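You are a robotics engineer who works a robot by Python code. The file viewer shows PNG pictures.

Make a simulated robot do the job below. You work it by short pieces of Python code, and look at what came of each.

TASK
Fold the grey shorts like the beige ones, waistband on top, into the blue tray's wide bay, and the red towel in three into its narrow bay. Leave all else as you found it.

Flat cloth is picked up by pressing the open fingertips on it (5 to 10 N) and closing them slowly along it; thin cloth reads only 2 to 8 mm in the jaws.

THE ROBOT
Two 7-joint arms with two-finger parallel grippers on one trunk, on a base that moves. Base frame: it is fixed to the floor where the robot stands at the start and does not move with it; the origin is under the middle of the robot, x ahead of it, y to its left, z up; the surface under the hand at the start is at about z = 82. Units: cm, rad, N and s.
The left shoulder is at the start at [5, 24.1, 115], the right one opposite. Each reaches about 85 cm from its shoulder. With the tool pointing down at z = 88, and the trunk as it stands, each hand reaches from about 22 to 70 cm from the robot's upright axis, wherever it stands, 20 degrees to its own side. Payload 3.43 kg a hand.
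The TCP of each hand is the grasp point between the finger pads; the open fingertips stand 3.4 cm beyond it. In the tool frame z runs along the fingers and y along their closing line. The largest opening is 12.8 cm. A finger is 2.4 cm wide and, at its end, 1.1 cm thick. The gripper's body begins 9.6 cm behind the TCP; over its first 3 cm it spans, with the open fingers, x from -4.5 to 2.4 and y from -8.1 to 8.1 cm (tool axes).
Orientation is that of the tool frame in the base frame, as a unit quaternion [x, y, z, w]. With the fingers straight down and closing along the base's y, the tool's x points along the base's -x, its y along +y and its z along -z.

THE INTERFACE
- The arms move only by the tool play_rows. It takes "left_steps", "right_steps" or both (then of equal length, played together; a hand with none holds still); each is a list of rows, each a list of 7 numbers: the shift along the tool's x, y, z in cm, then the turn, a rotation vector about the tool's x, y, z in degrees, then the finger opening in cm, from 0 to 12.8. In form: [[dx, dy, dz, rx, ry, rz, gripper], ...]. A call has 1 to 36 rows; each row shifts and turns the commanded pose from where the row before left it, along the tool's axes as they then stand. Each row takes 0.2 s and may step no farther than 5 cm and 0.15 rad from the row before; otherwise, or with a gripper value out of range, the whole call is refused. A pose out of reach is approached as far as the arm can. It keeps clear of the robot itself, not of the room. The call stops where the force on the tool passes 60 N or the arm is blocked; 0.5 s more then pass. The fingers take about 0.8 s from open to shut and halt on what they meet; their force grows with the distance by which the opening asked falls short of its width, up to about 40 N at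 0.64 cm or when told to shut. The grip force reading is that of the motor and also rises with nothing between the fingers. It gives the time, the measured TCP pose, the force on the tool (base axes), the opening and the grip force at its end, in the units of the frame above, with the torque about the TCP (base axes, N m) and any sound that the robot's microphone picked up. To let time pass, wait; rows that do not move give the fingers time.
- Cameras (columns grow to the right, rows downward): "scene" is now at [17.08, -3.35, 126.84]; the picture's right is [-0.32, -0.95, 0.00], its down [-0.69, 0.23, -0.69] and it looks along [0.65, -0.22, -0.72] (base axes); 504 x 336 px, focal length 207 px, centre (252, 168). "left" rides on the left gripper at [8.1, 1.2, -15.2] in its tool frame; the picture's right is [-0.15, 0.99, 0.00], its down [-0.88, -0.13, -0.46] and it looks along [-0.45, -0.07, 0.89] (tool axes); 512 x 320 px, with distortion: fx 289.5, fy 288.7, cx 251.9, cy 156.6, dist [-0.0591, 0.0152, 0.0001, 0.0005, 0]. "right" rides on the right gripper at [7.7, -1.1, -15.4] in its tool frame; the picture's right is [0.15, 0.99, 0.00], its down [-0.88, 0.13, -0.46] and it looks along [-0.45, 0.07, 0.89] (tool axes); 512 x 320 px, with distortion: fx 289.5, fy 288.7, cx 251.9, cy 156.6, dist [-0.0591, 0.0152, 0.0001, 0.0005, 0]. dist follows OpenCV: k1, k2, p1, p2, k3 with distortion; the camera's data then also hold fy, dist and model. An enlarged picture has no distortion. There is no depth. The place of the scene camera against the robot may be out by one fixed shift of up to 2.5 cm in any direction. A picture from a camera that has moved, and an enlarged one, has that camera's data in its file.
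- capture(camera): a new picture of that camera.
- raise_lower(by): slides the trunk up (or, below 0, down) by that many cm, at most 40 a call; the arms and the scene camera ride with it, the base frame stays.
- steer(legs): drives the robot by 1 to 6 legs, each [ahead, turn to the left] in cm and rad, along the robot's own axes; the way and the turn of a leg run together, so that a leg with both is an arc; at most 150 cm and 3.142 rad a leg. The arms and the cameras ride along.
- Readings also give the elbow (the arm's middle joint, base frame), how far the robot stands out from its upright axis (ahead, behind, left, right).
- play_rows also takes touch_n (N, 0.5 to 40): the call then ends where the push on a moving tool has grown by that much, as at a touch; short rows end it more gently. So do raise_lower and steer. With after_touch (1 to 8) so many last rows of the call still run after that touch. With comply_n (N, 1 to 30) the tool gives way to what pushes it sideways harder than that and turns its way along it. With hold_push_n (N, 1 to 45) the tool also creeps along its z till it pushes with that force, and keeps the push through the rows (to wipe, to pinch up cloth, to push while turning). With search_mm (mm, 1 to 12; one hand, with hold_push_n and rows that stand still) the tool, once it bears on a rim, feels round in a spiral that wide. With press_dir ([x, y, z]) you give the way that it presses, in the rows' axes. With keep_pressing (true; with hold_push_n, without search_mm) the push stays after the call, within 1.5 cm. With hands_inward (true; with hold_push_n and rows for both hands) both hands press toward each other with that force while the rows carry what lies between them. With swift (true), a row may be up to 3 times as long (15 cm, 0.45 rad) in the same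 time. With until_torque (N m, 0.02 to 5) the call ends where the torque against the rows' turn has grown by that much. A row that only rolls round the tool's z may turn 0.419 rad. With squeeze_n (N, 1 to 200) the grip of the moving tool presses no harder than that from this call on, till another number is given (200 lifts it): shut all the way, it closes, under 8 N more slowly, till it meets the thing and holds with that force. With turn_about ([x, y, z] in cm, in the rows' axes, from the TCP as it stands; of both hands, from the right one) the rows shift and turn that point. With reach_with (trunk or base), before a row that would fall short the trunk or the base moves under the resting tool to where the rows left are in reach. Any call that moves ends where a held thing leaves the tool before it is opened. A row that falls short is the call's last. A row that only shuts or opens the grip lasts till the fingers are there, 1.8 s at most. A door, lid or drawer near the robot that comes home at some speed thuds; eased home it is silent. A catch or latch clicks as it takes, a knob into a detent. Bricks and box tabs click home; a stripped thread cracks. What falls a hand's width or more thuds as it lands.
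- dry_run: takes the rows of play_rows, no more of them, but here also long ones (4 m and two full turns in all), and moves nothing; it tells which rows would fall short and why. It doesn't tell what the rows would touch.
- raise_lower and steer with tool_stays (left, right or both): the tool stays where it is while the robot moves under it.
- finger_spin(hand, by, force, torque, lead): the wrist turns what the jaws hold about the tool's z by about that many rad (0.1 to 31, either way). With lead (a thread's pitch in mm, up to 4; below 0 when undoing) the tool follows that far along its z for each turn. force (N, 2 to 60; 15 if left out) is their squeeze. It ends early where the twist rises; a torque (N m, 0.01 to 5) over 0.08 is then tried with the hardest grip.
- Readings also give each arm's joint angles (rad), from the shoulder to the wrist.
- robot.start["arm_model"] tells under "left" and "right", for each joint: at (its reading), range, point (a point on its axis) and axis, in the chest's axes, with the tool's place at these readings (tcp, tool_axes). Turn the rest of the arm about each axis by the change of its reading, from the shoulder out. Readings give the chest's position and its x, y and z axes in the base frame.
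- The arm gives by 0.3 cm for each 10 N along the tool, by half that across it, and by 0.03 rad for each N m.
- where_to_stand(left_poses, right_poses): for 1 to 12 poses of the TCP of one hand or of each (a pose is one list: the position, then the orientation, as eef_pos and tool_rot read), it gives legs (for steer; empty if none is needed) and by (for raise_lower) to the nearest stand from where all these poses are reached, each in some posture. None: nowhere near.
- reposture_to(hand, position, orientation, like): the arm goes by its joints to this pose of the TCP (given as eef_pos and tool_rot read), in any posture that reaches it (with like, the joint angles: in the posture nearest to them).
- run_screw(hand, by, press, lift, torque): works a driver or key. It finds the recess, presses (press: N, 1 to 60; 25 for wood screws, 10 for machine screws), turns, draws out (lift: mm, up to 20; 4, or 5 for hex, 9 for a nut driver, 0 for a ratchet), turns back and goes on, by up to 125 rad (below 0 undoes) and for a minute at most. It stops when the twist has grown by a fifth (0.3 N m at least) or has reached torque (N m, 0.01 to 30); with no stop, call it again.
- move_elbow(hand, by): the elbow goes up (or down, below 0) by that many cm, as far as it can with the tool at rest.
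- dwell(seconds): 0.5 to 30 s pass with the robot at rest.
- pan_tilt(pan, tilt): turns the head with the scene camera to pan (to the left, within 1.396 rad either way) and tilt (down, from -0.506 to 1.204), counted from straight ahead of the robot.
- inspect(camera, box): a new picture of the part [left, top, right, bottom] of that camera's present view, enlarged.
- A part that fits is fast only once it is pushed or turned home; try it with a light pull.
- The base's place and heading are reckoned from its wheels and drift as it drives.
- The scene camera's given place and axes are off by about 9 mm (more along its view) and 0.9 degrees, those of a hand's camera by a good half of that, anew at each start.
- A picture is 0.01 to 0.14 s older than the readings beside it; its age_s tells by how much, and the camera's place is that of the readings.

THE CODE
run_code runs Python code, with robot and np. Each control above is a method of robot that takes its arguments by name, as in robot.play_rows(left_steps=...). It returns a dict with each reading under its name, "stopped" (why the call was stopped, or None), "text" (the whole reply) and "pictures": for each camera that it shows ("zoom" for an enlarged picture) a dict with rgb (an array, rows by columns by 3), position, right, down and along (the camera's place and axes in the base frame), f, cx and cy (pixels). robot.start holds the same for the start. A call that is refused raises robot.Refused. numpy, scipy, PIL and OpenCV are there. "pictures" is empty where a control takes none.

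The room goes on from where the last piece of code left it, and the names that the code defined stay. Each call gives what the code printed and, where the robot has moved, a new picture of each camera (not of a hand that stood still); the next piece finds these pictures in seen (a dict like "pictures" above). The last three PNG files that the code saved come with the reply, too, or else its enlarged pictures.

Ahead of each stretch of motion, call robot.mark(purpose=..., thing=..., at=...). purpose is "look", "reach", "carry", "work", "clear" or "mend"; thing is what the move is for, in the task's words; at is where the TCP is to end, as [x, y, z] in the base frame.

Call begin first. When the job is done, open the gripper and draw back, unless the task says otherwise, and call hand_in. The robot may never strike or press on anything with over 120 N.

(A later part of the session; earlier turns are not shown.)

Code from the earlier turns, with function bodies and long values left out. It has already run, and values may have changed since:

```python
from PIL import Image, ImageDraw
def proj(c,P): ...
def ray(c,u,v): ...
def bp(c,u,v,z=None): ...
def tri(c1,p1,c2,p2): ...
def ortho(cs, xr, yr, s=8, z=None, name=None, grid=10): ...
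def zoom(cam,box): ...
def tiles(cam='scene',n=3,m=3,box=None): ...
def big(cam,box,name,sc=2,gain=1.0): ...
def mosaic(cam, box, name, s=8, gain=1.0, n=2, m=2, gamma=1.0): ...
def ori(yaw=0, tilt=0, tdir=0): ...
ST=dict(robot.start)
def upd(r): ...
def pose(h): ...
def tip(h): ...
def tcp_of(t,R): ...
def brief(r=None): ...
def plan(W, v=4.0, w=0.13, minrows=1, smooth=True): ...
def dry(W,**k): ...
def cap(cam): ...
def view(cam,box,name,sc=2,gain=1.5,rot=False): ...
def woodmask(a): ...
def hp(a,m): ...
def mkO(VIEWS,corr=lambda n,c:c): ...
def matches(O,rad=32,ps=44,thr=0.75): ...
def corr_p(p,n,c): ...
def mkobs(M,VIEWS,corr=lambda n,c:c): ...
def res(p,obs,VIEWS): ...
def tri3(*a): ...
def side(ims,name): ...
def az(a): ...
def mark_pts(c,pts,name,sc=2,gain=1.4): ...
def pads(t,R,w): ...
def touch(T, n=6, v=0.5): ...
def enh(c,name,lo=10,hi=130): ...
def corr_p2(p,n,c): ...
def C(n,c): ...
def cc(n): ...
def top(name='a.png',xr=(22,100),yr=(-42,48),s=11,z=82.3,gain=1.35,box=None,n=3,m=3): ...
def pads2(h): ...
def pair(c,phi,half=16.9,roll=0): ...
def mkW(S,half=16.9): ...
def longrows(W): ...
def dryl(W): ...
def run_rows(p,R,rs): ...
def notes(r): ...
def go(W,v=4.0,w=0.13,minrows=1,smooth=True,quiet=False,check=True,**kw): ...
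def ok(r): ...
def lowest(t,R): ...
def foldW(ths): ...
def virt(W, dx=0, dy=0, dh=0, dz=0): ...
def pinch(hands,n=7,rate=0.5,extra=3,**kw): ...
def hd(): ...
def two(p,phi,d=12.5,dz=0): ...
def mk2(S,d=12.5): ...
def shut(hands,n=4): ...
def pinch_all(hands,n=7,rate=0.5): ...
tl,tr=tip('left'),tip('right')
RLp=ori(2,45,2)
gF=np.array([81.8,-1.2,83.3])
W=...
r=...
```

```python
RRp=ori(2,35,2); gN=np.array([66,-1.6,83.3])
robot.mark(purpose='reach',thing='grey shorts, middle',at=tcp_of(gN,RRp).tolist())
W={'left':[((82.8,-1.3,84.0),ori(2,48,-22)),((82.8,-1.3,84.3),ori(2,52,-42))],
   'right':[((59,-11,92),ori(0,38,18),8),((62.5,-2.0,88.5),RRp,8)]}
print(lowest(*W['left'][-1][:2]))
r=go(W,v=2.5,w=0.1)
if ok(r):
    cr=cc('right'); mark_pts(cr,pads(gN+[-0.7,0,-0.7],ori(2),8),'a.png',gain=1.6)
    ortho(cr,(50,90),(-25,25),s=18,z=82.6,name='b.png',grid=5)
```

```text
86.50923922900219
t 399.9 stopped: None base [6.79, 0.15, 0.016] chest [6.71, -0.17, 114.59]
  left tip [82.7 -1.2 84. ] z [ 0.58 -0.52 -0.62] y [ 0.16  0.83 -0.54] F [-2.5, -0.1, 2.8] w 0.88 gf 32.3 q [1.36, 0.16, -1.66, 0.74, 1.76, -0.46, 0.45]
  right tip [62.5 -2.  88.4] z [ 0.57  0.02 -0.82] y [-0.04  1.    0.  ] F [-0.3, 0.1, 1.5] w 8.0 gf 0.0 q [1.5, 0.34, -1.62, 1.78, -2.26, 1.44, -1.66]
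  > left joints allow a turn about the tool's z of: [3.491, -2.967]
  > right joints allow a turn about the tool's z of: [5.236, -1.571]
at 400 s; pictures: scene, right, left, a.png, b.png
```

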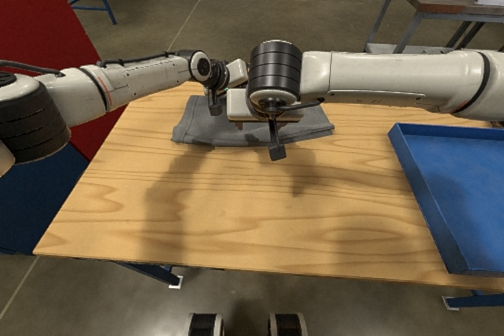

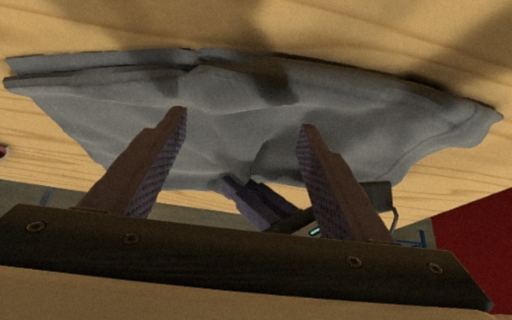

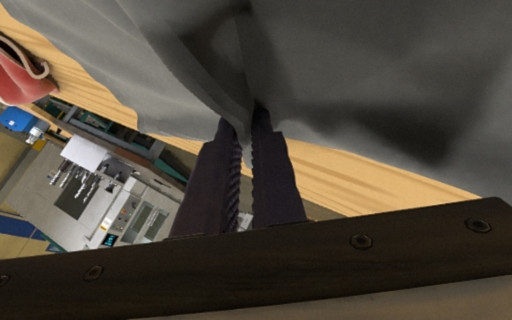

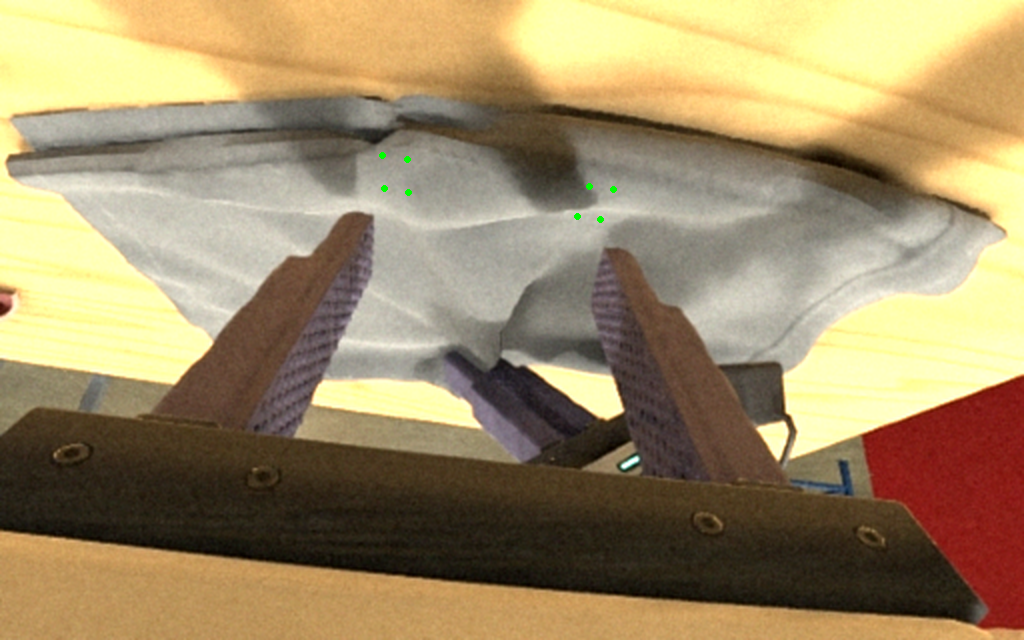

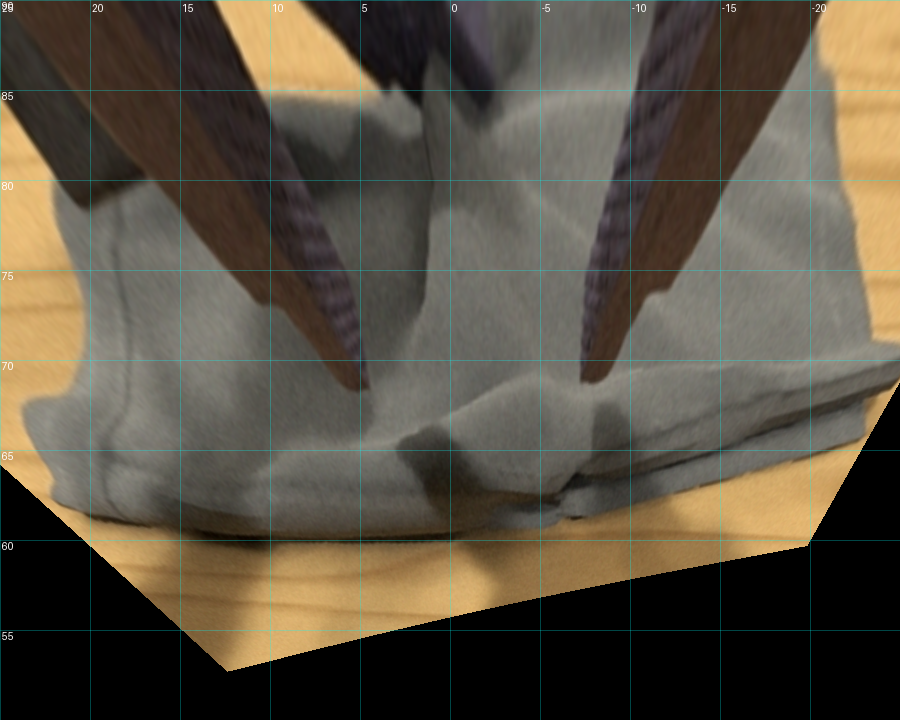

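```python
r=go({'right':[((65.0,-1.5,85.6),RRp,8)]},v=2,quiet=True)
if ok(r):
    r=touch({'right':(65.4,-1.5,82.4)},6,0.55)
    r=pinch_all('right',9,0.5)
    zr=view('right',[100,10,400,200],'b.png',2,1); enh(zr,'b.png',10,130)
    zl=view('left',[130,0,370,170],'a.png',2,1); enh(zl,'a.png',10,130)
```

```text
t 402.9 stopped: stopped in row 6 (right hand): the force on the tool changed by as much as was asked; the commanded pose now lies on the row's line, as far along as the tool got base [6.79, 0.15, 0.016] chest [6.71, -0.14, 114.58]
  left tip [82.7 -1.2 84. ] z [ 0.58 -0.52 -0.62] y [ 0.16  0.83 -0.54] F [-1.5, -0.2, 2.9] w 0.88 gf 32.5 q [1.36, 0.16, -1.66, 0.74, 1.76, -0.46, 0.46]
  right tip [65.4 -1.5 83.2] z [ 0.58  0.02 -0.82] y [-0.04  1.   -0.  ] F [1.7, 0.1, 3.9] w 8.0 gf 0.0 q [1.42, 0.29, -1.68, 1.63, -2.34, 1.32, -1.68]
  > right joints allow a turn about the tool's z of: [5.061, -1.745]
  > stopped in row 6 (right hand): the force on the tool changed by as much as was asked; the commanded pose now lies on the row's line, as far along as the tool got
t 408.4 stopped: stopped in row 13 (right hand): the held thing left the tool; the commanded pose is now the measured one base [6.79, 0.15, 0.016] chest [6.72, -0.13, 114.58]
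  left tip [82.7 -1.2 84. ] z [ 0.58 -0.52 -0.62] y [ 0.16  0.83 -0.54] F [-1.2, 0.3, 3.2] w 0.88 gf 32.3 q [1.36, 0.16, -1.66, 0.74, 1.76, -0.46, 0.46]
  right tip [65.4 -1.5 83.2] z [ 0.59  0.02 -0.81] y [-0.04  1.    0.  ] F [-0.5, -0.2, 4.0] w 2.32 gf 2.0 q [1.42, 0.29, -1.69, 1.64, -2.36, 1.32, -1.67]
  > right joints allow a turn about the tool's z of: [5.061, -1.745]
  > stopped in row 13 (right hand): the held thing left the tool; the commanded pose is now the measured one
t 411.2 stopped: None base [6.79, 0.15, 0.016] chest [6.68, -0.14, 114.59]
  left tip [82.7 -1.2 84. ] z [ 0.58 -0.52 -0.62] y [ 0.16  0.83 -0.54] F [-1.5, 0.1, 2.9] w 0.88 gf 32.3 q [1.36, 0.16, -1.66, 0.74, 1.76, -0.46, 0.46]
  right tip [65.5 -1.5 83.1] z [ 0.59  0.02 -0.81] y [-0.03  1.    0.  ] F [0.3, -1.0, 7.5] w 1.0 gf 39.1 q [1.42, 0.29, -1.69, 1.63, -2.36, 1.32, -1.67]
  > right joints allow a turn about the tool's z of: [5.061, -1.745]
at 411 s; pictures: scene, right, b.png, a.png
```

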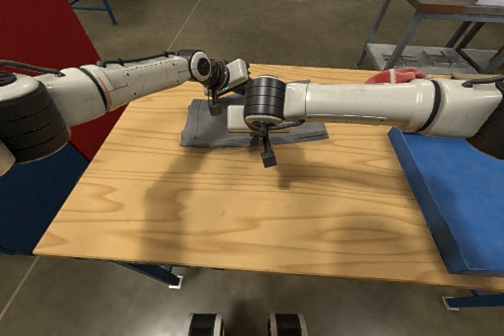

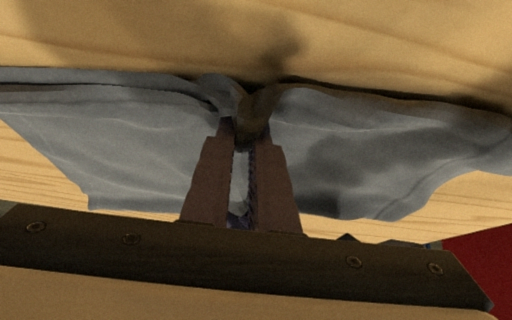

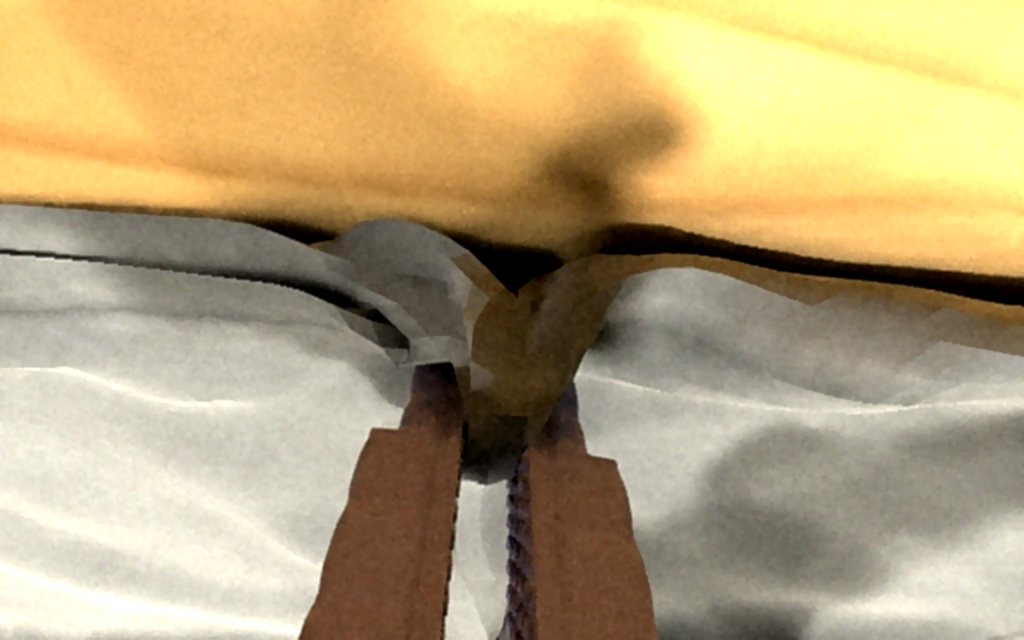

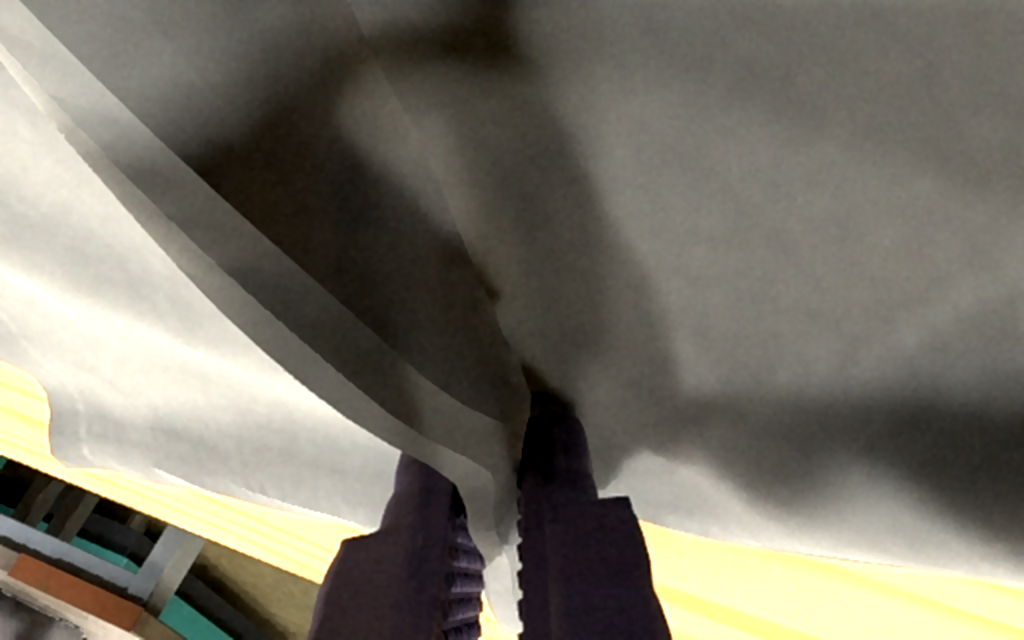

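```python
import inspect as _i
print(brief())
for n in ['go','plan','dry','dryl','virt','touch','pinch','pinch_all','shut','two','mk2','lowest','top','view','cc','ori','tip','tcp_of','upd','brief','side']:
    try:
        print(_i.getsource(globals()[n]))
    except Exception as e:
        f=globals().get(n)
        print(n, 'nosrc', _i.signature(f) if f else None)
```

```text
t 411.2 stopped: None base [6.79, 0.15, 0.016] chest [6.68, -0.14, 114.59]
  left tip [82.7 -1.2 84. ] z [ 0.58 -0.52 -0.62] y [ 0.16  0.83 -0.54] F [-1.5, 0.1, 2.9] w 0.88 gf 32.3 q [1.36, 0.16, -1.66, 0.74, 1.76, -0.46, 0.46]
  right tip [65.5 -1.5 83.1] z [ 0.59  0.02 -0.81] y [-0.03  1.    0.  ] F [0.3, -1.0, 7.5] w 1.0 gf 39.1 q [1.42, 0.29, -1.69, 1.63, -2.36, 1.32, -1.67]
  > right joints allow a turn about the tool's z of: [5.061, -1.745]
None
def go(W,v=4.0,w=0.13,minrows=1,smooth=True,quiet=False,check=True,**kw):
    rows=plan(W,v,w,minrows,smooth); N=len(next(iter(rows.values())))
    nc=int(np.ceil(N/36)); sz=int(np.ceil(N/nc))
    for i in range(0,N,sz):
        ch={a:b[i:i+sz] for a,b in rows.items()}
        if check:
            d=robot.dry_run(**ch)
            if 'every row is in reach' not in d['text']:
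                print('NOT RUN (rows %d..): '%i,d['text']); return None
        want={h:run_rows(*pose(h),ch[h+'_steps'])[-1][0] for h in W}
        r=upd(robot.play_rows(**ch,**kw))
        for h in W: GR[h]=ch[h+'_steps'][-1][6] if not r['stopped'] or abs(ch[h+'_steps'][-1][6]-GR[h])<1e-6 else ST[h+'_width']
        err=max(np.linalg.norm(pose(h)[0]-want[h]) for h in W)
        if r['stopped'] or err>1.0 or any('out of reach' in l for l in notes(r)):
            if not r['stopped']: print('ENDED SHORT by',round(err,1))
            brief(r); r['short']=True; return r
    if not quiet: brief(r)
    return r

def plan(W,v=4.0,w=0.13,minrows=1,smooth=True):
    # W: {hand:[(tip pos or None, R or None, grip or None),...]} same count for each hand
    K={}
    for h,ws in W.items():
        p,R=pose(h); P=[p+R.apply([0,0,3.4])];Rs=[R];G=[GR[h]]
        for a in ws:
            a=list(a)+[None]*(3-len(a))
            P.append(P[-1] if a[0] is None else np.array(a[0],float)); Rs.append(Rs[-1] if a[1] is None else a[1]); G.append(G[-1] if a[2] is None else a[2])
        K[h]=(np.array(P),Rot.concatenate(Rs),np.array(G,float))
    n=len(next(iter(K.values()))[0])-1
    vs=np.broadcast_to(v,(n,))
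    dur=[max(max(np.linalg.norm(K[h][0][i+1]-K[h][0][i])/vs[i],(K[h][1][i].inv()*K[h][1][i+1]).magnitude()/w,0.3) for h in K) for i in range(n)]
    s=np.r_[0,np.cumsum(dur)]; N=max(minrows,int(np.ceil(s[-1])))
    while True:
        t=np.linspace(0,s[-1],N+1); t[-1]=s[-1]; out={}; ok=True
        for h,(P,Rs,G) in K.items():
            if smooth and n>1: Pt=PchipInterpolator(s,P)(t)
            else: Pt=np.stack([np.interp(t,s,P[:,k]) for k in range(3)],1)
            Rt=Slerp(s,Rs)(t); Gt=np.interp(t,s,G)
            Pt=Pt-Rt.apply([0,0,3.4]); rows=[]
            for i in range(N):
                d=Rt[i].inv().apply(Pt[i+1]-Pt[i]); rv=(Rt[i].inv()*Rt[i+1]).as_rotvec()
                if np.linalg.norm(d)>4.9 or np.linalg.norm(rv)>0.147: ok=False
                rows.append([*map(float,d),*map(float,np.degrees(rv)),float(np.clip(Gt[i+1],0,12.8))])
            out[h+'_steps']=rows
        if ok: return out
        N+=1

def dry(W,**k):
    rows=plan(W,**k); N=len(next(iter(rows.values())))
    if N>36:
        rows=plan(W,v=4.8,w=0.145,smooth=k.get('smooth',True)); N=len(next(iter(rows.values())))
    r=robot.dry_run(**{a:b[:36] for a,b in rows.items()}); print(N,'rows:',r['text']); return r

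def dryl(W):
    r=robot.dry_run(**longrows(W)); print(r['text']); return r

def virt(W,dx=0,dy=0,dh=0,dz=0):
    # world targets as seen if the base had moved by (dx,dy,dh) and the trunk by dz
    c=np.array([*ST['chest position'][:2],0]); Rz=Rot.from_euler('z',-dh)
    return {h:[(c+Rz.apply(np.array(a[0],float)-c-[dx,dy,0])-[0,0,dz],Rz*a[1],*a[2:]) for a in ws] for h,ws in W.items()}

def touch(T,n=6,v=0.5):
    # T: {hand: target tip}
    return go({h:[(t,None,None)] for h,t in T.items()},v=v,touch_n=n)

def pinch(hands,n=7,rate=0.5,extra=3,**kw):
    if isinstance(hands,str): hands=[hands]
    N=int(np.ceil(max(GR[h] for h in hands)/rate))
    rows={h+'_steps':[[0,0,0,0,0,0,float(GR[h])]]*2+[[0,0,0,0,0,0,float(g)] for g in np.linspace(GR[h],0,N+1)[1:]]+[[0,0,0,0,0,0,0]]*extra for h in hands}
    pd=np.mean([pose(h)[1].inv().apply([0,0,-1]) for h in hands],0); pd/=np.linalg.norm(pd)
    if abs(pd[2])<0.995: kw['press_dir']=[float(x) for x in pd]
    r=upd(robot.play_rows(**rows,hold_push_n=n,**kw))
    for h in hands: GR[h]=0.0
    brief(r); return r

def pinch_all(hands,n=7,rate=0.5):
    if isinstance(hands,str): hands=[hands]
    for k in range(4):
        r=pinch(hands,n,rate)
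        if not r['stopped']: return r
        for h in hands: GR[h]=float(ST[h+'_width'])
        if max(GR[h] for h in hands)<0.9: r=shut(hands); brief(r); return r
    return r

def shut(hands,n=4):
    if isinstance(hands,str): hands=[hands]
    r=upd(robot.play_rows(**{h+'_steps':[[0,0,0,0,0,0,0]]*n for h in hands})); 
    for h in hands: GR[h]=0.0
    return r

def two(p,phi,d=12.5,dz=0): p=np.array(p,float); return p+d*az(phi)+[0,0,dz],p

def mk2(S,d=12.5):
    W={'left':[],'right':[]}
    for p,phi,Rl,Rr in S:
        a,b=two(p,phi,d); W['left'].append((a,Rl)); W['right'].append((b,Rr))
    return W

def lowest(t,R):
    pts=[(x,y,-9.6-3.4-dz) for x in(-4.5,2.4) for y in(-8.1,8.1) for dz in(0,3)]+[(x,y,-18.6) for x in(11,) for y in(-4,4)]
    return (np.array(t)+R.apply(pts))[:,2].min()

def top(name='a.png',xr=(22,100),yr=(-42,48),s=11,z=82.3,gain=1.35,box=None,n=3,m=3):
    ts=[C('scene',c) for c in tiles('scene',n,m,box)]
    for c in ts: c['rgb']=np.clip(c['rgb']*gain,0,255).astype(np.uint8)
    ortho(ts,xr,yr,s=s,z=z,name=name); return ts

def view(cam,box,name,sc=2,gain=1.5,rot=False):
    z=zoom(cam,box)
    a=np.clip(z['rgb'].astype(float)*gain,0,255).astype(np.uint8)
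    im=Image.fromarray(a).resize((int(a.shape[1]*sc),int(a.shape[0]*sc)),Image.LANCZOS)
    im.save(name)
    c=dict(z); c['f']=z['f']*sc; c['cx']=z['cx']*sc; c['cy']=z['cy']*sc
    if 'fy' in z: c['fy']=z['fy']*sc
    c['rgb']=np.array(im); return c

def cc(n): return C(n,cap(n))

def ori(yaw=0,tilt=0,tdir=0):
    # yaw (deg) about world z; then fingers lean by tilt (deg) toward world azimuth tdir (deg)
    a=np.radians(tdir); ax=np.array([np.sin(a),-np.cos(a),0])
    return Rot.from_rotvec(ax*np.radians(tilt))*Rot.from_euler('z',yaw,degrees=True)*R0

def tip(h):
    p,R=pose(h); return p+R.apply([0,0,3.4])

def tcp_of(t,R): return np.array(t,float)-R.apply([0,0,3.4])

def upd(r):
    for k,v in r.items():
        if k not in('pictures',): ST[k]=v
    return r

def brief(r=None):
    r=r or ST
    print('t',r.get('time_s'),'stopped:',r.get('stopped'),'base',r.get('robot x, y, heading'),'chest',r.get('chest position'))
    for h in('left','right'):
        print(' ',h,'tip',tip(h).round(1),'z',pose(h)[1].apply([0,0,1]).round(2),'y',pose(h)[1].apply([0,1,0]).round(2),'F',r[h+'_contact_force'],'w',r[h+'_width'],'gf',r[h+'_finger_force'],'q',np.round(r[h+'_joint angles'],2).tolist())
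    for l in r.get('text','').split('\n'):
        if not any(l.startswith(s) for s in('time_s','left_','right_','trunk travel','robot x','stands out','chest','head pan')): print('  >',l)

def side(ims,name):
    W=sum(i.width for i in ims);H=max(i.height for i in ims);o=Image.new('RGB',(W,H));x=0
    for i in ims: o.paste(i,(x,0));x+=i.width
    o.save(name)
at 411 s; pictures: none, as the robot has not moved
```

```python
c=cc('scene'); enh(c,'a.png',2,99.5) if False else None
v=view('scene',[0,0,504,336],'a.png',sc=2,gain=1.3)
l=cap('left'); r=cap('right')
side([Image.fromarray(np.clip(l['rgb']*1.3,0,255).astype(np.uint8)),Image.fromarray(np.clip(r['rgb']*1.3,0,255).astype(np.uint8))],'b.png')
print(ST.keys())
print(ST.get('text'))
```

```text
dict_keys(['stopped', 'text', 'time_s', 'left_eef_pos', 'left_tool_rot', 'left_contact_force', 'left_wrist_torque', 'left_width', 'left_finger_force', 'left_joint angles', 'left_elbow', 'right_eef_pos', 'right_tool_rot', 'right_contact_force', 'right_wrist_torque', 'right_width', 'right_finger_force', 'right_joint angles', 'right_elbow', 'trunk travel left (down, up)', 'robot x, y, heading', 'stands out', 'chest position', 'chest axes', 'head pan, tilt', 'pictures', 'arm_model', "left joints allow a turn about the tool's z of", "right joints allow a turn about the tool's z of", 'stopped in row 8 (left hand)', 'left_mean force', 'right_mean force', 'left hand out of reach, approached as far as the arm can', 'stopped in row 7 (right hand)', 'stopped in row 5 (right hand)', 'stopped in row 9 (left hand)', 'stopped in row 5 (left hand)', 'stopped in row 6 (right hand)', 'stopped in row 13 (right hand)'])
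time_s: 411.2
left_eef_pos: [80.7, 0.58, 86.15]
left_tool_rot: [-0.017, 0.901, -0.294, 0.319]
left_contact_force: [-1.5, 0.1, 2.9]
left_mean force: [-1.14, 0.26, 2.95]
left_wrist_torque: [0.19, -0.01, 0.28]
left_width: 0.88
left_finger_force: 32.3
left_joint angles: [1.358, 0.157, -1.655, 0.744, 1.758, -0.456, 0.456]
left_elbow: [41.6, 27.3, 107.9]
right_eef_pos: [63.5, -1.58, 85.88]
right_tool_rot: [-0.015, 0.951, 0.006, 0.309]
right_contact_force: [0.3, -1.0, 7.5]
right_mean force: [0.33, -0.37, 8.24]
right_wrist_torque: [0.16, -0.29, -0.12]
right_width: 1.0
right_finger_force: 39.1
right_joint angles: [1.417, 0.29, -1.688, 1.632, -2.361, 1.316, -1.667]
right_elbow: [42.0, -30.7, 109.7]
right joints allow a turn about the tool's z of: [5.061, -1.745]
trunk travel left (down, up): [-31.7, 8.4]
robot x, y, heading: [6.79, 0.15, 0.016]
stands out: [77.0, 28.0, 33.0, 37.0]
chest position: [6.68, -0.14, 114.59]
chest axes: [[0.9999, 0.0132, 0.0007], [-0.0132, 0.9999, 0.0], [-0.0007, 0.0, 1.0]]
head pan, tilt: [0.0, 0.949]
at 411 s; pictures: a.png, b.png
```

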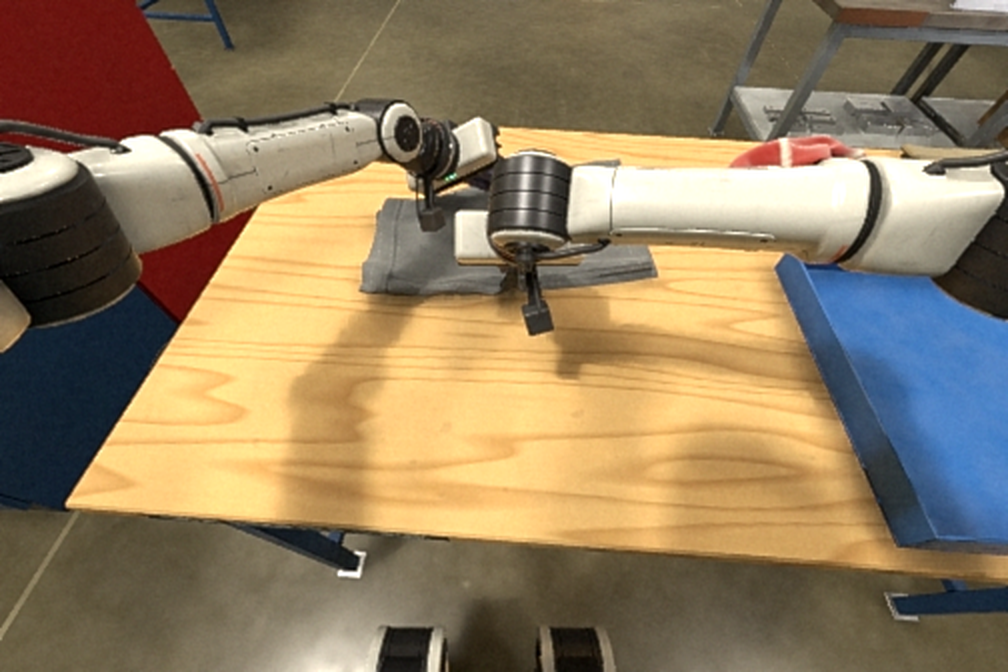

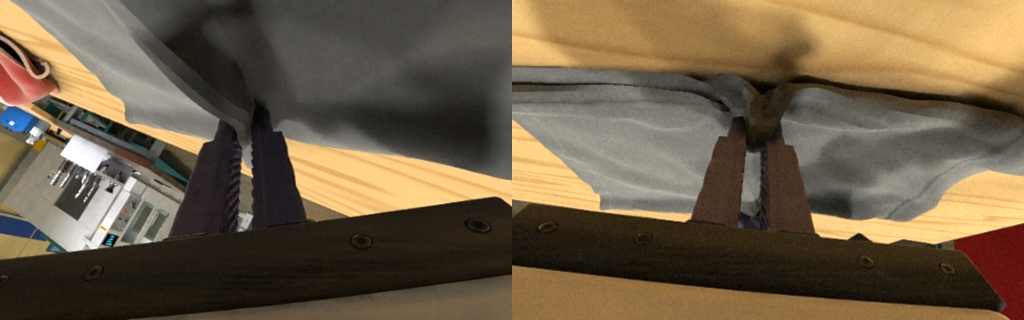

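```python
H=hd(); print(H)
W={'left':[((78,-1.2,93),ori(2,50,-48)),((64,-1.2,104),ori(H,40,H-72))],
   'right':[((60.8,-1.5,92.6),ori(2,35,25)),((46.8,-1.5,104),ori(H,38,H+66))]}
dry(W)
```

```text
0.7563359928257636
8 rows: every row is in reach
at 411 s; pictures: scene
```

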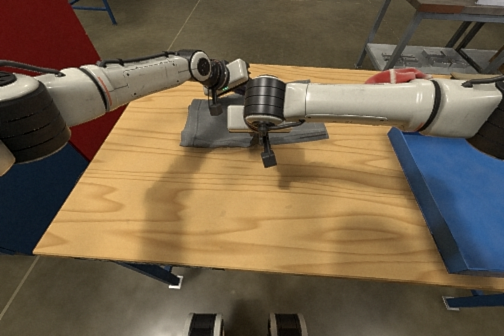

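```python
robot.mark(purpose='carry',thing='grey shorts',at=[float(x) for x in tcp_of((46.8,-1.5,104),ori(H,38,H+66))])
W={'left':[((80.5,-1.2,89),ori(2,51,-44)),((75,-1.2,96),ori(2,47,-52)),((63.9,-1.2,104),ori(H,40,H-72))],
   'right':[((63.4,-1.5,88.4),ori(2,35,12)),((57.9,-1.5,95.7),ori(2,36,35)),((46.8,-1.5,104),ori(H,38,H+66))]}
r=go(W,v=2.0,w=0.08)
v=view('scene',[100,30,400,300],'a.png',sc=2,gain=1.3)
l=cap('left'); r_=cap('right')
side([Image.fromarray(np.clip(l['rgb']*1.3,0,255).astype(np.uint8)),Image.fromarray(np.clip(r_['rgb']*1.3,0,255).astype(np.uint8))],'b.png')
```

```text
t 414.8 stopped: None base [6.79, 0.15, 0.016] chest [6.76, -0.15, 114.67]
  left tip [ 63.9  -1.2 104. ] z [ 0.21 -0.61 -0.77] y [ 0.06  0.79 -0.61] F [-0.8, -1.3, -0.8] w 0.88 gf 31.8 q [1.79, 0.5, -1.58, 1.43, 1.98, -1.03, 0.88]
  right tip [ 46.9  -1.6 103.6] z [ 0.24  0.56 -0.79] y [-0.09  0.82  0.56] F [-0.3, -0.5, 0.2] w 0.8 gf 30.2 q [1.56, 0.79, -1.17, 2.2, -1.52, 1.26, -1.7]
  > left joints allow a turn about the tool's z of: [3.84, -2.618]
  > right joints allow a turn about the tool's z of: [4.712, -1.222]
at 417 s; pictures: scene, right, left, a.png, b.png
```

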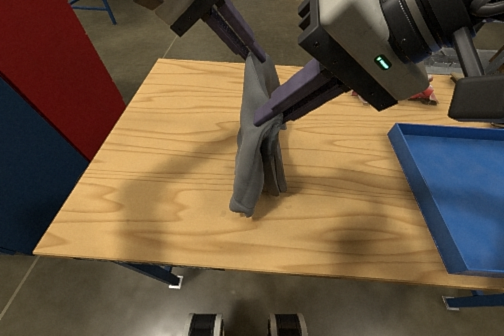

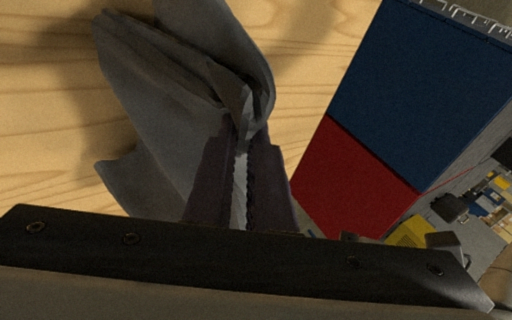

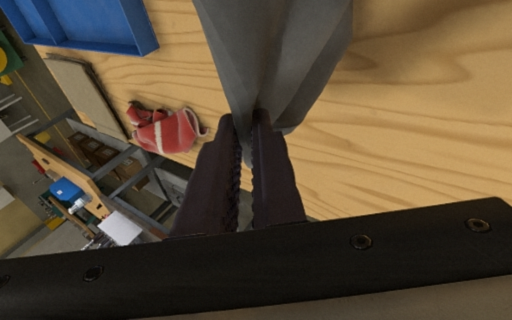

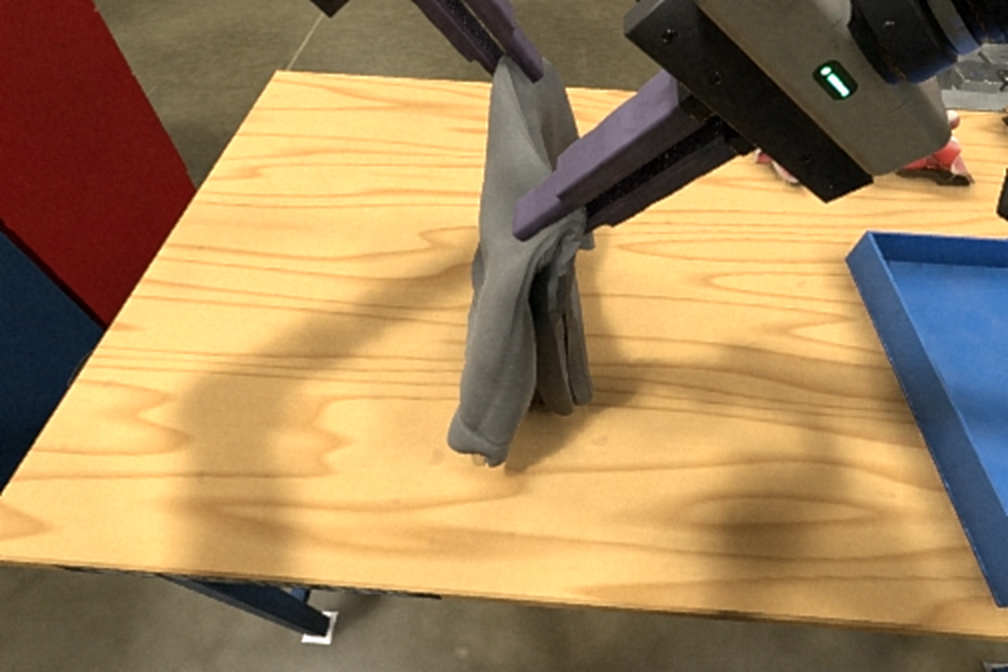

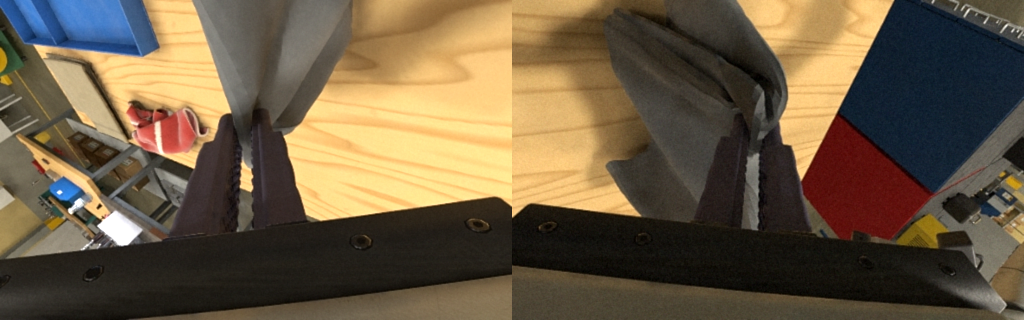

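```python
def layW(x0=37,yf=-69,TH=-2.5,lt=(20,-60),rt=(35,75),d=17.0):
    S=[((x0+1.3,yf+33,106),TH,ori(TH,38,-60),ori(TH,35,60)),
       ((x0+1.0,yf+23,104),TH,ori(TH,34,-60),ori(TH,35,65)),
       ((x0+.5,yf+11,95),TH,ori(TH,(34+lt[0])/2,lt[1]),ori(TH,rt[0],rt[1])),
       ((x0,yf,84.5),TH,ori(TH,*lt),ori(TH,*rt))]
    return mk2(S,d)
for (bx,by,h,dz) in [(2,-53.5,-4,0),(3,-50,-25,0),(3,-50,-25,6),(3,-55,-20,6),(3,-58,-15,6),(3,-45,-35,6)]:
    for lt in [(20,-30),(10,0),(0,0),(12,90)]:
        W=layW(lt=lt)
        rows=longrows(virt(W,bx-6.76,by+0.15,np.radians(h-hd()),dz))
        t=robot.dry_run(**rows)['text']
        print((bx,by,h,dz),lt,t[:260].replace('\n',' | '))
```

```text
(2, -53.5, -4, 0) (20, -30) every row is in reach
(2, -53.5, -4, 0) (10, 0) every row is in reach
(2, -53.5, -4, 0) (0, 0) left hand would fall short: row 4 (row 4: the arm would meet the robot's body; short by 2.1 cm and 0.035 rad; no clear posture reaches the last pose from here; it does with the base 30.0 cm ahead and 0.0 to the left; it does with the tool turned by [0.017, -0.
(2, -53.5, -4, 0) (12, 90) left hand would fall short: row 3, 4 (row 3: the arm is stretched; short by 1.2 cm and 0.07 rad; no clear posture reaches the last pose from here; it does with the tool turned by [-0.349, -0.384, -0.07] rad about the base axes; with reach_with the robot looks 
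(3, -50, -25, 0) (20, -30) every row is in reach
(3, -50, -25, 0) (10, 0) every row is in reach
(3, -50, -25, 0) (0, 0) every row is in reach
(3, -50, -25, 0) (12, 90) every row is in reach
(3, -50, -25, 6) (20, -30) every row is in reach
(3, -50, -25, 6) (10, 0) every row is in reach
(3, -50, -25, 6) (0, 0) every row is in reach
(3, -50, -25, 6) (12, 90) every row is in reach
(3, -55, -20, 6) (20, -30) every row is in reach
(3, -55, -20, 6) (10, 0) every row is in reach
(3, -55, -20, 6) (0, 0) every row is in reach
(3, -55, -20, 6) (12, 90) every row is in reach
(3, -58, -15, 6) (20, -30) every row is in reach
(3, -58, -15, 6) (10, 0) every row is in reach
(3, -58, -15, 6) (0, 0) every row is in reach
(3, -58, -15, 6) (12, 90) every row is in reach
(3, -45, -35, 6) (20, -30) every row is in reach
(3, -45, -35, 6) (10, 0) every row is in reach
(3, -45, -35, 6) (0, 0) every row is in reach
(3, -45, -35, 6) (12, 90) every row is in reach
at 417 s; pictures: scene
```

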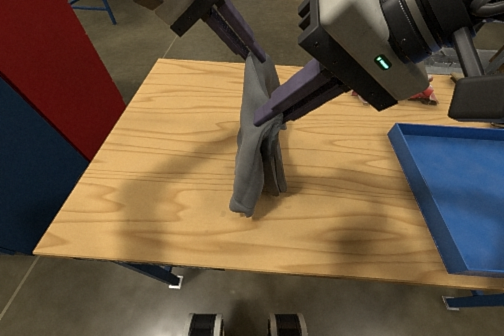

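```python
robot.mark(purpose='carry',thing='grey shorts',at=[37,-60,106])
r=upd(robot.raise_lower(by=7.8)); brief(r)
cs=cc('scene'); cl=cc('left'); cr=cc('right')
v=view('scene',[170,60,350,260],'a.png',sc=2,gain=1.5)
side([Image.fromarray(np.clip(cl['rgb']*1.5,0,255).astype(np.uint8)),Image.fromarray(np.clip(cr['rgb']*1.5,0,255).astype(np.uint8))],'b.png')
```

```text
t 418.0 stopped: None base [6.79, 0.15, 0.016] chest [6.78, -0.14, 122.4]
  left tip [ 64.   -1.2 111.6] z [ 0.21 -0.61 -0.77] y [ 0.06  0.79 -0.61] F [-1.5, -0.2, 0.0] w 0.88 gf 32.0 q [1.8, 0.5, -1.61, 1.43, 2.0, -1.02, 0.87]
  right tip [ 47.   -1.6 111.3] z [ 0.23  0.56 -0.79] y [-0.09  0.82  0.56] F [0.0, -0.5, 0.4] w 0.8 gf 30.4 q [1.56, 0.79, -1.17, 2.2, -1.52, 1.26, -1.7]
at 418 s; pictures: scene, right, left, a.png, b.png
```

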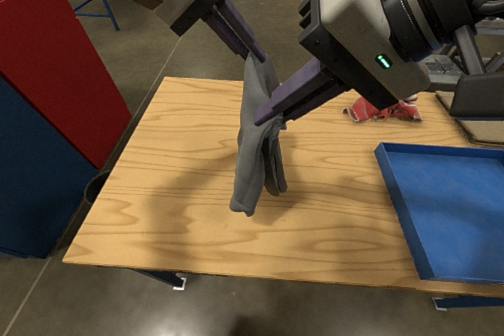

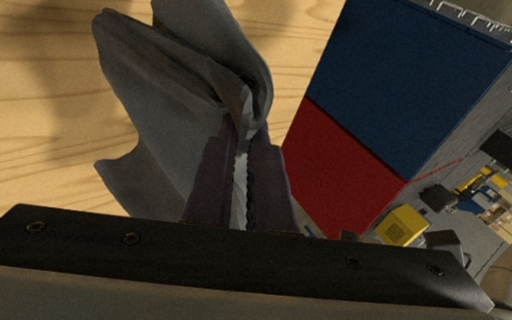

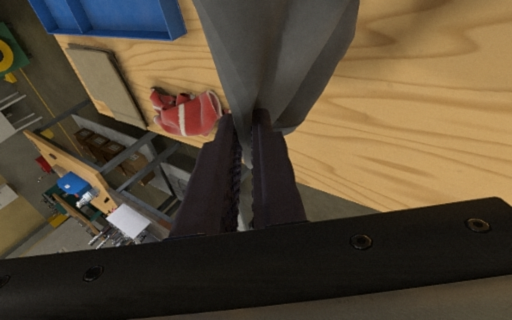

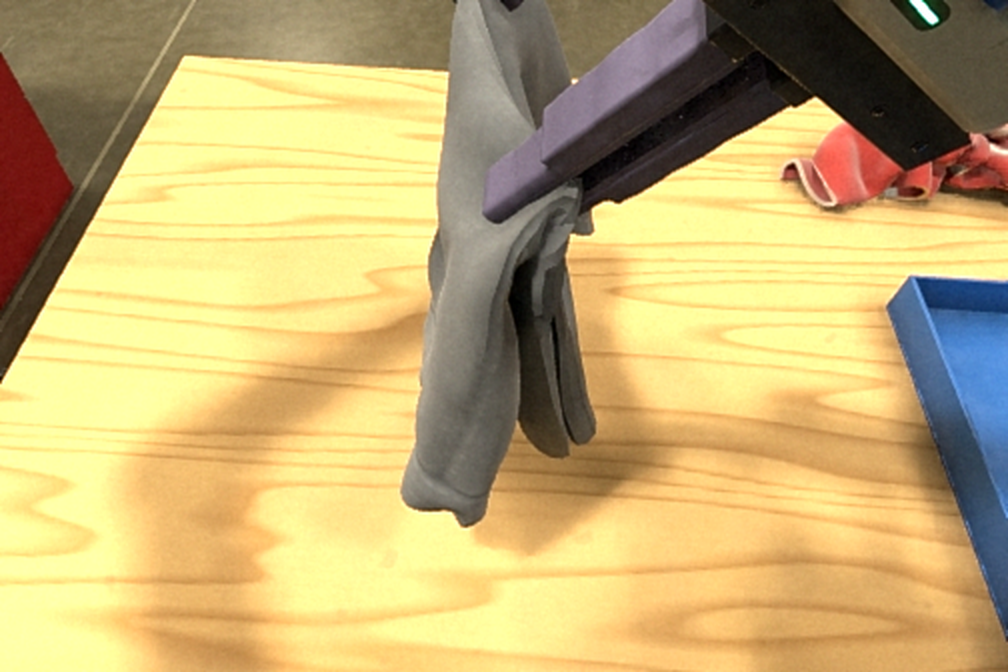

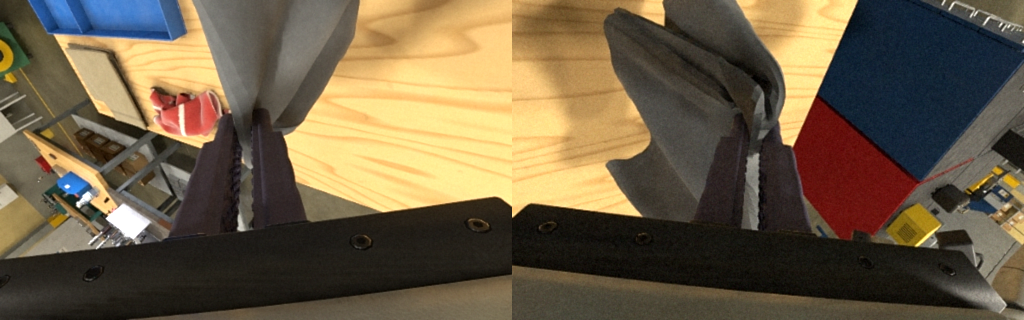

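```python
brief()
cs=cc('scene'); cl=cc('left'); cr=cc('right')
# hem near corner: scene (285,192), right cam (103,10); waist near corner: scene (250,216)
print(tri3((cs,(285,192)),(cr,(103,10))))
print(tri3((cs,(274,196)),(cr,(112,9))))
for z in (88,90,92): print(z,bp(cs,250,216,z).round(1),bp(cs,285,192,z).round(1),bp(cr,95,163,z).round(1))
```

```text
t 418.0 stopped: None base [6.79, 0.15, 0.016] chest [6.78, -0.14, 122.4]
  left tip [ 64.   -1.2 111.6] z [ 0.21 -0.61 -0.77] y [ 0.06  0.79 -0.61] F [-1.5, -0.2, 0.0] w 0.88 gf 32.0 q [1.8, 0.5, -1.61, 1.43, 2.0, -1.02, 0.87]
  right tip [ 47.   -1.6 111.3] z [ 0.23  0.56 -0.79] y [-0.09  0.82  0.56] F [0.0, -0.5, 0.4] w 0.8 gf 30.4 q [1.56, 0.79, -1.17, 2.2, -1.52, 1.26, -1.7]
(array([44.5, -7.2, 94.8]), [0.01, 0.01])
(array([45.9, -5.5, 90.4]), [0.01, 0.01])
88 [41.9 -0.1 88. ] [48.3 -8.5 88. ] [69.6 -9.  88. ]
90 [41.1 -0.1 90. ] [47.2 -8.1 90. ] [67.7 -9.2 90. ]
92 [40.3 -0.1 92. ] [46.1 -7.7 92. ] [65.8 -9.4 92. ]
at 418 s; pictures: none, as the robot has not moved
```

```python
robot.mark(purpose='carry',thing='grey shorts',at=[38,-68,113])
r=upd(robot.steer(legs=[[-10.5,-0.35],[0,-1.2],[45,0],[8,1.1]])); brief(r)
v=view('scene',[0,0,504,336],'b.png',sc=1,gain=1.3)
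ts=top('a.png',xr=(20,100),yr=(-110,-20),z=86.3,s=9)
```

```text
t 428.3 stopped: None base [3.65, -48.91, -0.389] chest [3.71, -49.35, 122.39]
  left tip [ 55.9 -72.7 111.6] z [-0.05 -0.64 -0.77] y [ 0.37  0.7  -0.61] F [-0.5, 0.5, -0.1] w 0.88 gf 31.5 q [1.8, 0.5, -1.6, 1.42, 2.0, -1.02, 0.87]
  right tip [ 40.1 -66.3 111.4] z [ 0.43  0.43 -0.79] y [0.24 0.79 0.56] F [0.9, 0.6, -0.3] w 0.76 gf 29.8 q [1.56, 0.79, -1.17, 2.2, -1.52, 1.26, -1.7]
at 430 s; pictures: scene, right, left, b.png, a.png
```

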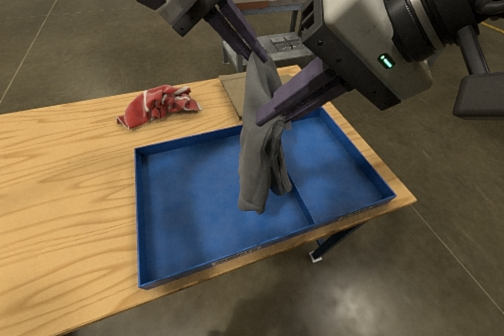

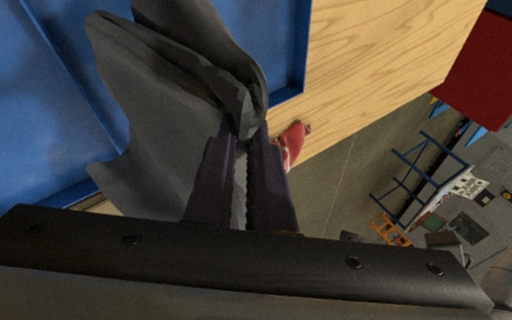

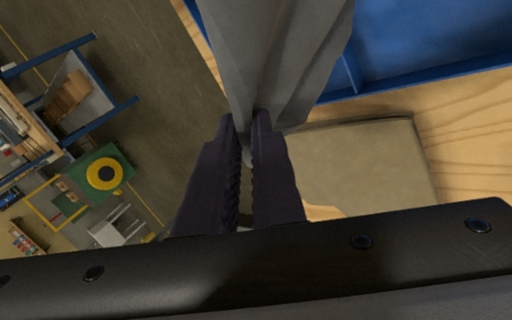

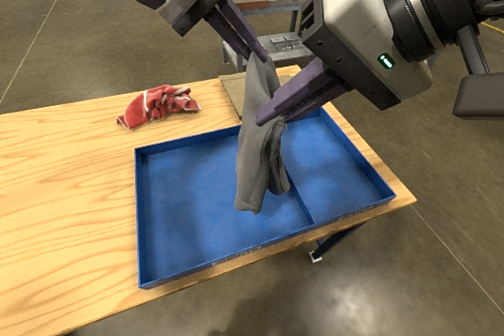

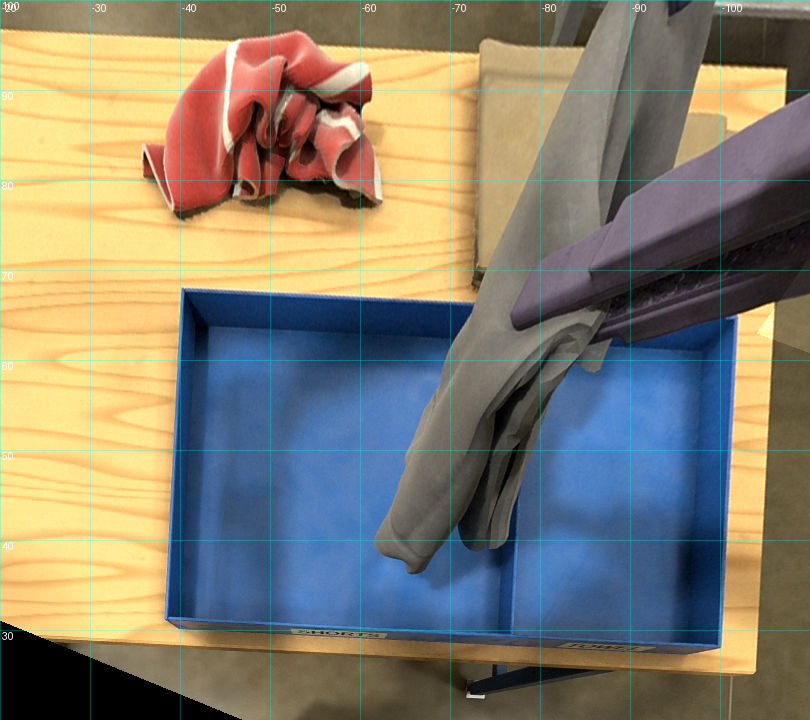

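```python
TH=-2.9; d=16.9
print(np.linalg.norm(tip('left')-tip('right')))
S1=[((40.5,-50,111.5),-12,ori(-12,42,-80),ori(-12,37,52)),
    ((41.2,-33,110.5),TH,ori(TH,42,-60),ori(TH,36,60)),
    ((41.3,-29.5,107),TH,ori(TH,40,-55),ori(TH,36,62))]
S2=[((40.7,-41,103.5),TH,ori(TH,35,-58),ori(TH,35,66)),
    ((40.1,-53,98.3),TH,ori(TH,22,-50),ori(TH,35,72)),
    ((39.7,-62,91),TH,ori(TH,8,0),ori(TH,35,78)),
    ((39.3,-68.5,85.2),TH,ori(TH,14,70),ori(TH,35,82))]
dry(mk2(S1,d)); dryl(mk2(S1+S2,d)); dry(mk2(S1+S2,d))
```

```text
17.021130614986042
11 rows: right hand would fall short: row 11 (row 11: the arm would meet the robot's body; short by 1.5 cm and 0.0 rad; no clear posture reaches the last pose from here; it does with the base -10.0 cm ahead and 0.0 to the left; it does with the tool turned by [0.175, 0.14, 0.14] rad about the base axes; with reach_with the robot looks for a place from which the rows are in reach)
right hand would fall short: row 3 (row 3: the arm would meet the robot's body; short by 1.2 cm and 0.0 rad; another posture of the arm reaches the last pose; with reach_with the robot looks for a place from which the rows are in reach)
24 rows: right hand would fall short: row 12 (row 12: the arm would meet the robot's body; short by 1.7 cm and 0.0 rad; another posture of the arm reaches the last pose; with reach_with the robot looks for a place from which the rows are in reach)
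at 430 s; pictures: scene
```

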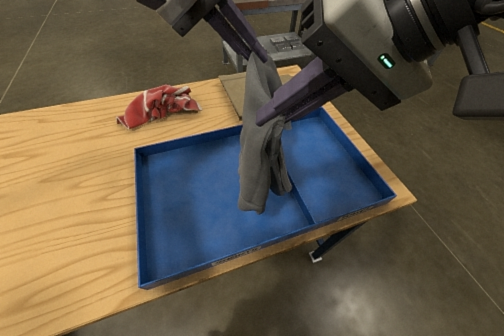

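```python
for yl,rt,rd in [(-31,44,60),(-31,42,45),(-32,40,55),(-31,46,50)]:
    S1=[((40.8,-50,111.5),-12,ori(-12,42,-80),ori(-12,40,50)),
        ((42,-35,110.5),TH,ori(TH,42,-60),ori(TH,rt,rd)),
        ((42,yl,107),TH,ori(TH,40,-55),ori(TH,rt,rd))]
    S2=[((41,-41,103.5),TH,ori(TH,35,-58),ori(TH,(rt+35)/2,(rd+72)/2)),
        ((40.1,-53,98.3),TH,ori(TH,22,-50),ori(TH,35,72)),
        ((39.7,-62,91),TH,ori(TH,8,0),ori(TH,35,78)),
        ((39.3,-68.5,85.2),TH,ori(TH,14,70),ori(TH,35,82))]
    print(yl,rt,rd); dry(mk2(S1+S2,d))
```

```text
-31 44 60
23 rows: every row is in reach
-31 42 45
23 rows: right hand would fall short: row 11 (row 11: the arm would meet the robot's body; short by 0.8 cm and 0.0 rad; another posture of the arm reaches the last pose; with reach_with the robot looks for a place from which the rows are in reach)
-32 40 55
22 rows: every row is in reach
-31 46 50
23 rows: every row is in reach
at 430 s; pictures: scene
```

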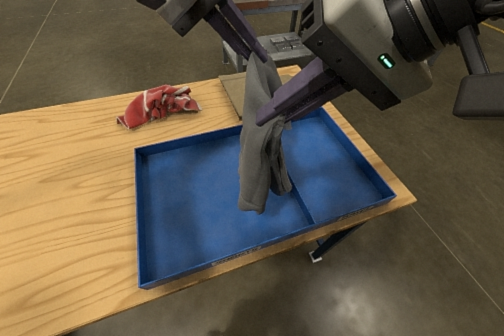

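```python
yl,rt,rd=-31,44,60
S1=[((40.8,-50,111.5),-12,ori(-12,42,-80),ori(-12,40,50)),
    ((42,-35,110.5),TH,ori(TH,42,-60),ori(TH,rt,rd)),
    ((42,yl,107),TH,ori(TH,40,-55),ori(TH,rt,rd))]
S2=[((41,-41,103.5),TH,ori(TH,35,-58),ori(TH,(rt+35)/2,(rd+72)/2)),
    ((40.1,-53,98.3),TH,ori(TH,22,-50),ori(TH,35,72)),
    ((39.7,-62,91),TH,ori(TH,8,0),ori(TH,35,78)),
    ((39.3,-68.5,85.2),TH,ori(TH,14,70),ori(TH,35,82))]
robot.mark(purpose='carry',thing='grey shorts',at=[float(x) for x in tcp_of(S2[-1][0],S2[-1][3])])
r=go(mk2(S1,d),v=2.2,w=0.08)
cs=cc('scene'); cl=cc('left'); cr=cc('right')
v=view('scene',[20,40,260,300],'a.png',sc=1.5,gain=1.5)
```

```text
t 434.2 stopped: None base [3.66, -48.92, -0.389] chest [3.7, -49.37, 122.38]
  left tip [ 58.9 -31.9 107. ] z [ 0.36 -0.52 -0.77] y [ 0.16  0.85 -0.51] F [-1.7, 1.5, 1.3] w 0.88 gf 31.4 q [1.8, 1.74, -1.58, 2.1, 1.8, -1.1, 0.68]
  right tip [ 42. -31. 107.] z [ 0.35  0.6  -0.72] y [-0.07  0.78  0.62] F [-1.9, 0.8, 0.3] w 0.76 gf 28.9 q [1.57, -0.22, -1.44, 1.72, -1.95, 1.04, -1.45]
  > left joints allow a turn about the tool's z of: [3.665, -2.269]
  > right joints allow a turn about the tool's z of: [1.92, -1.571]
at 437 s; pictures: scene, right, left, a.png
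```

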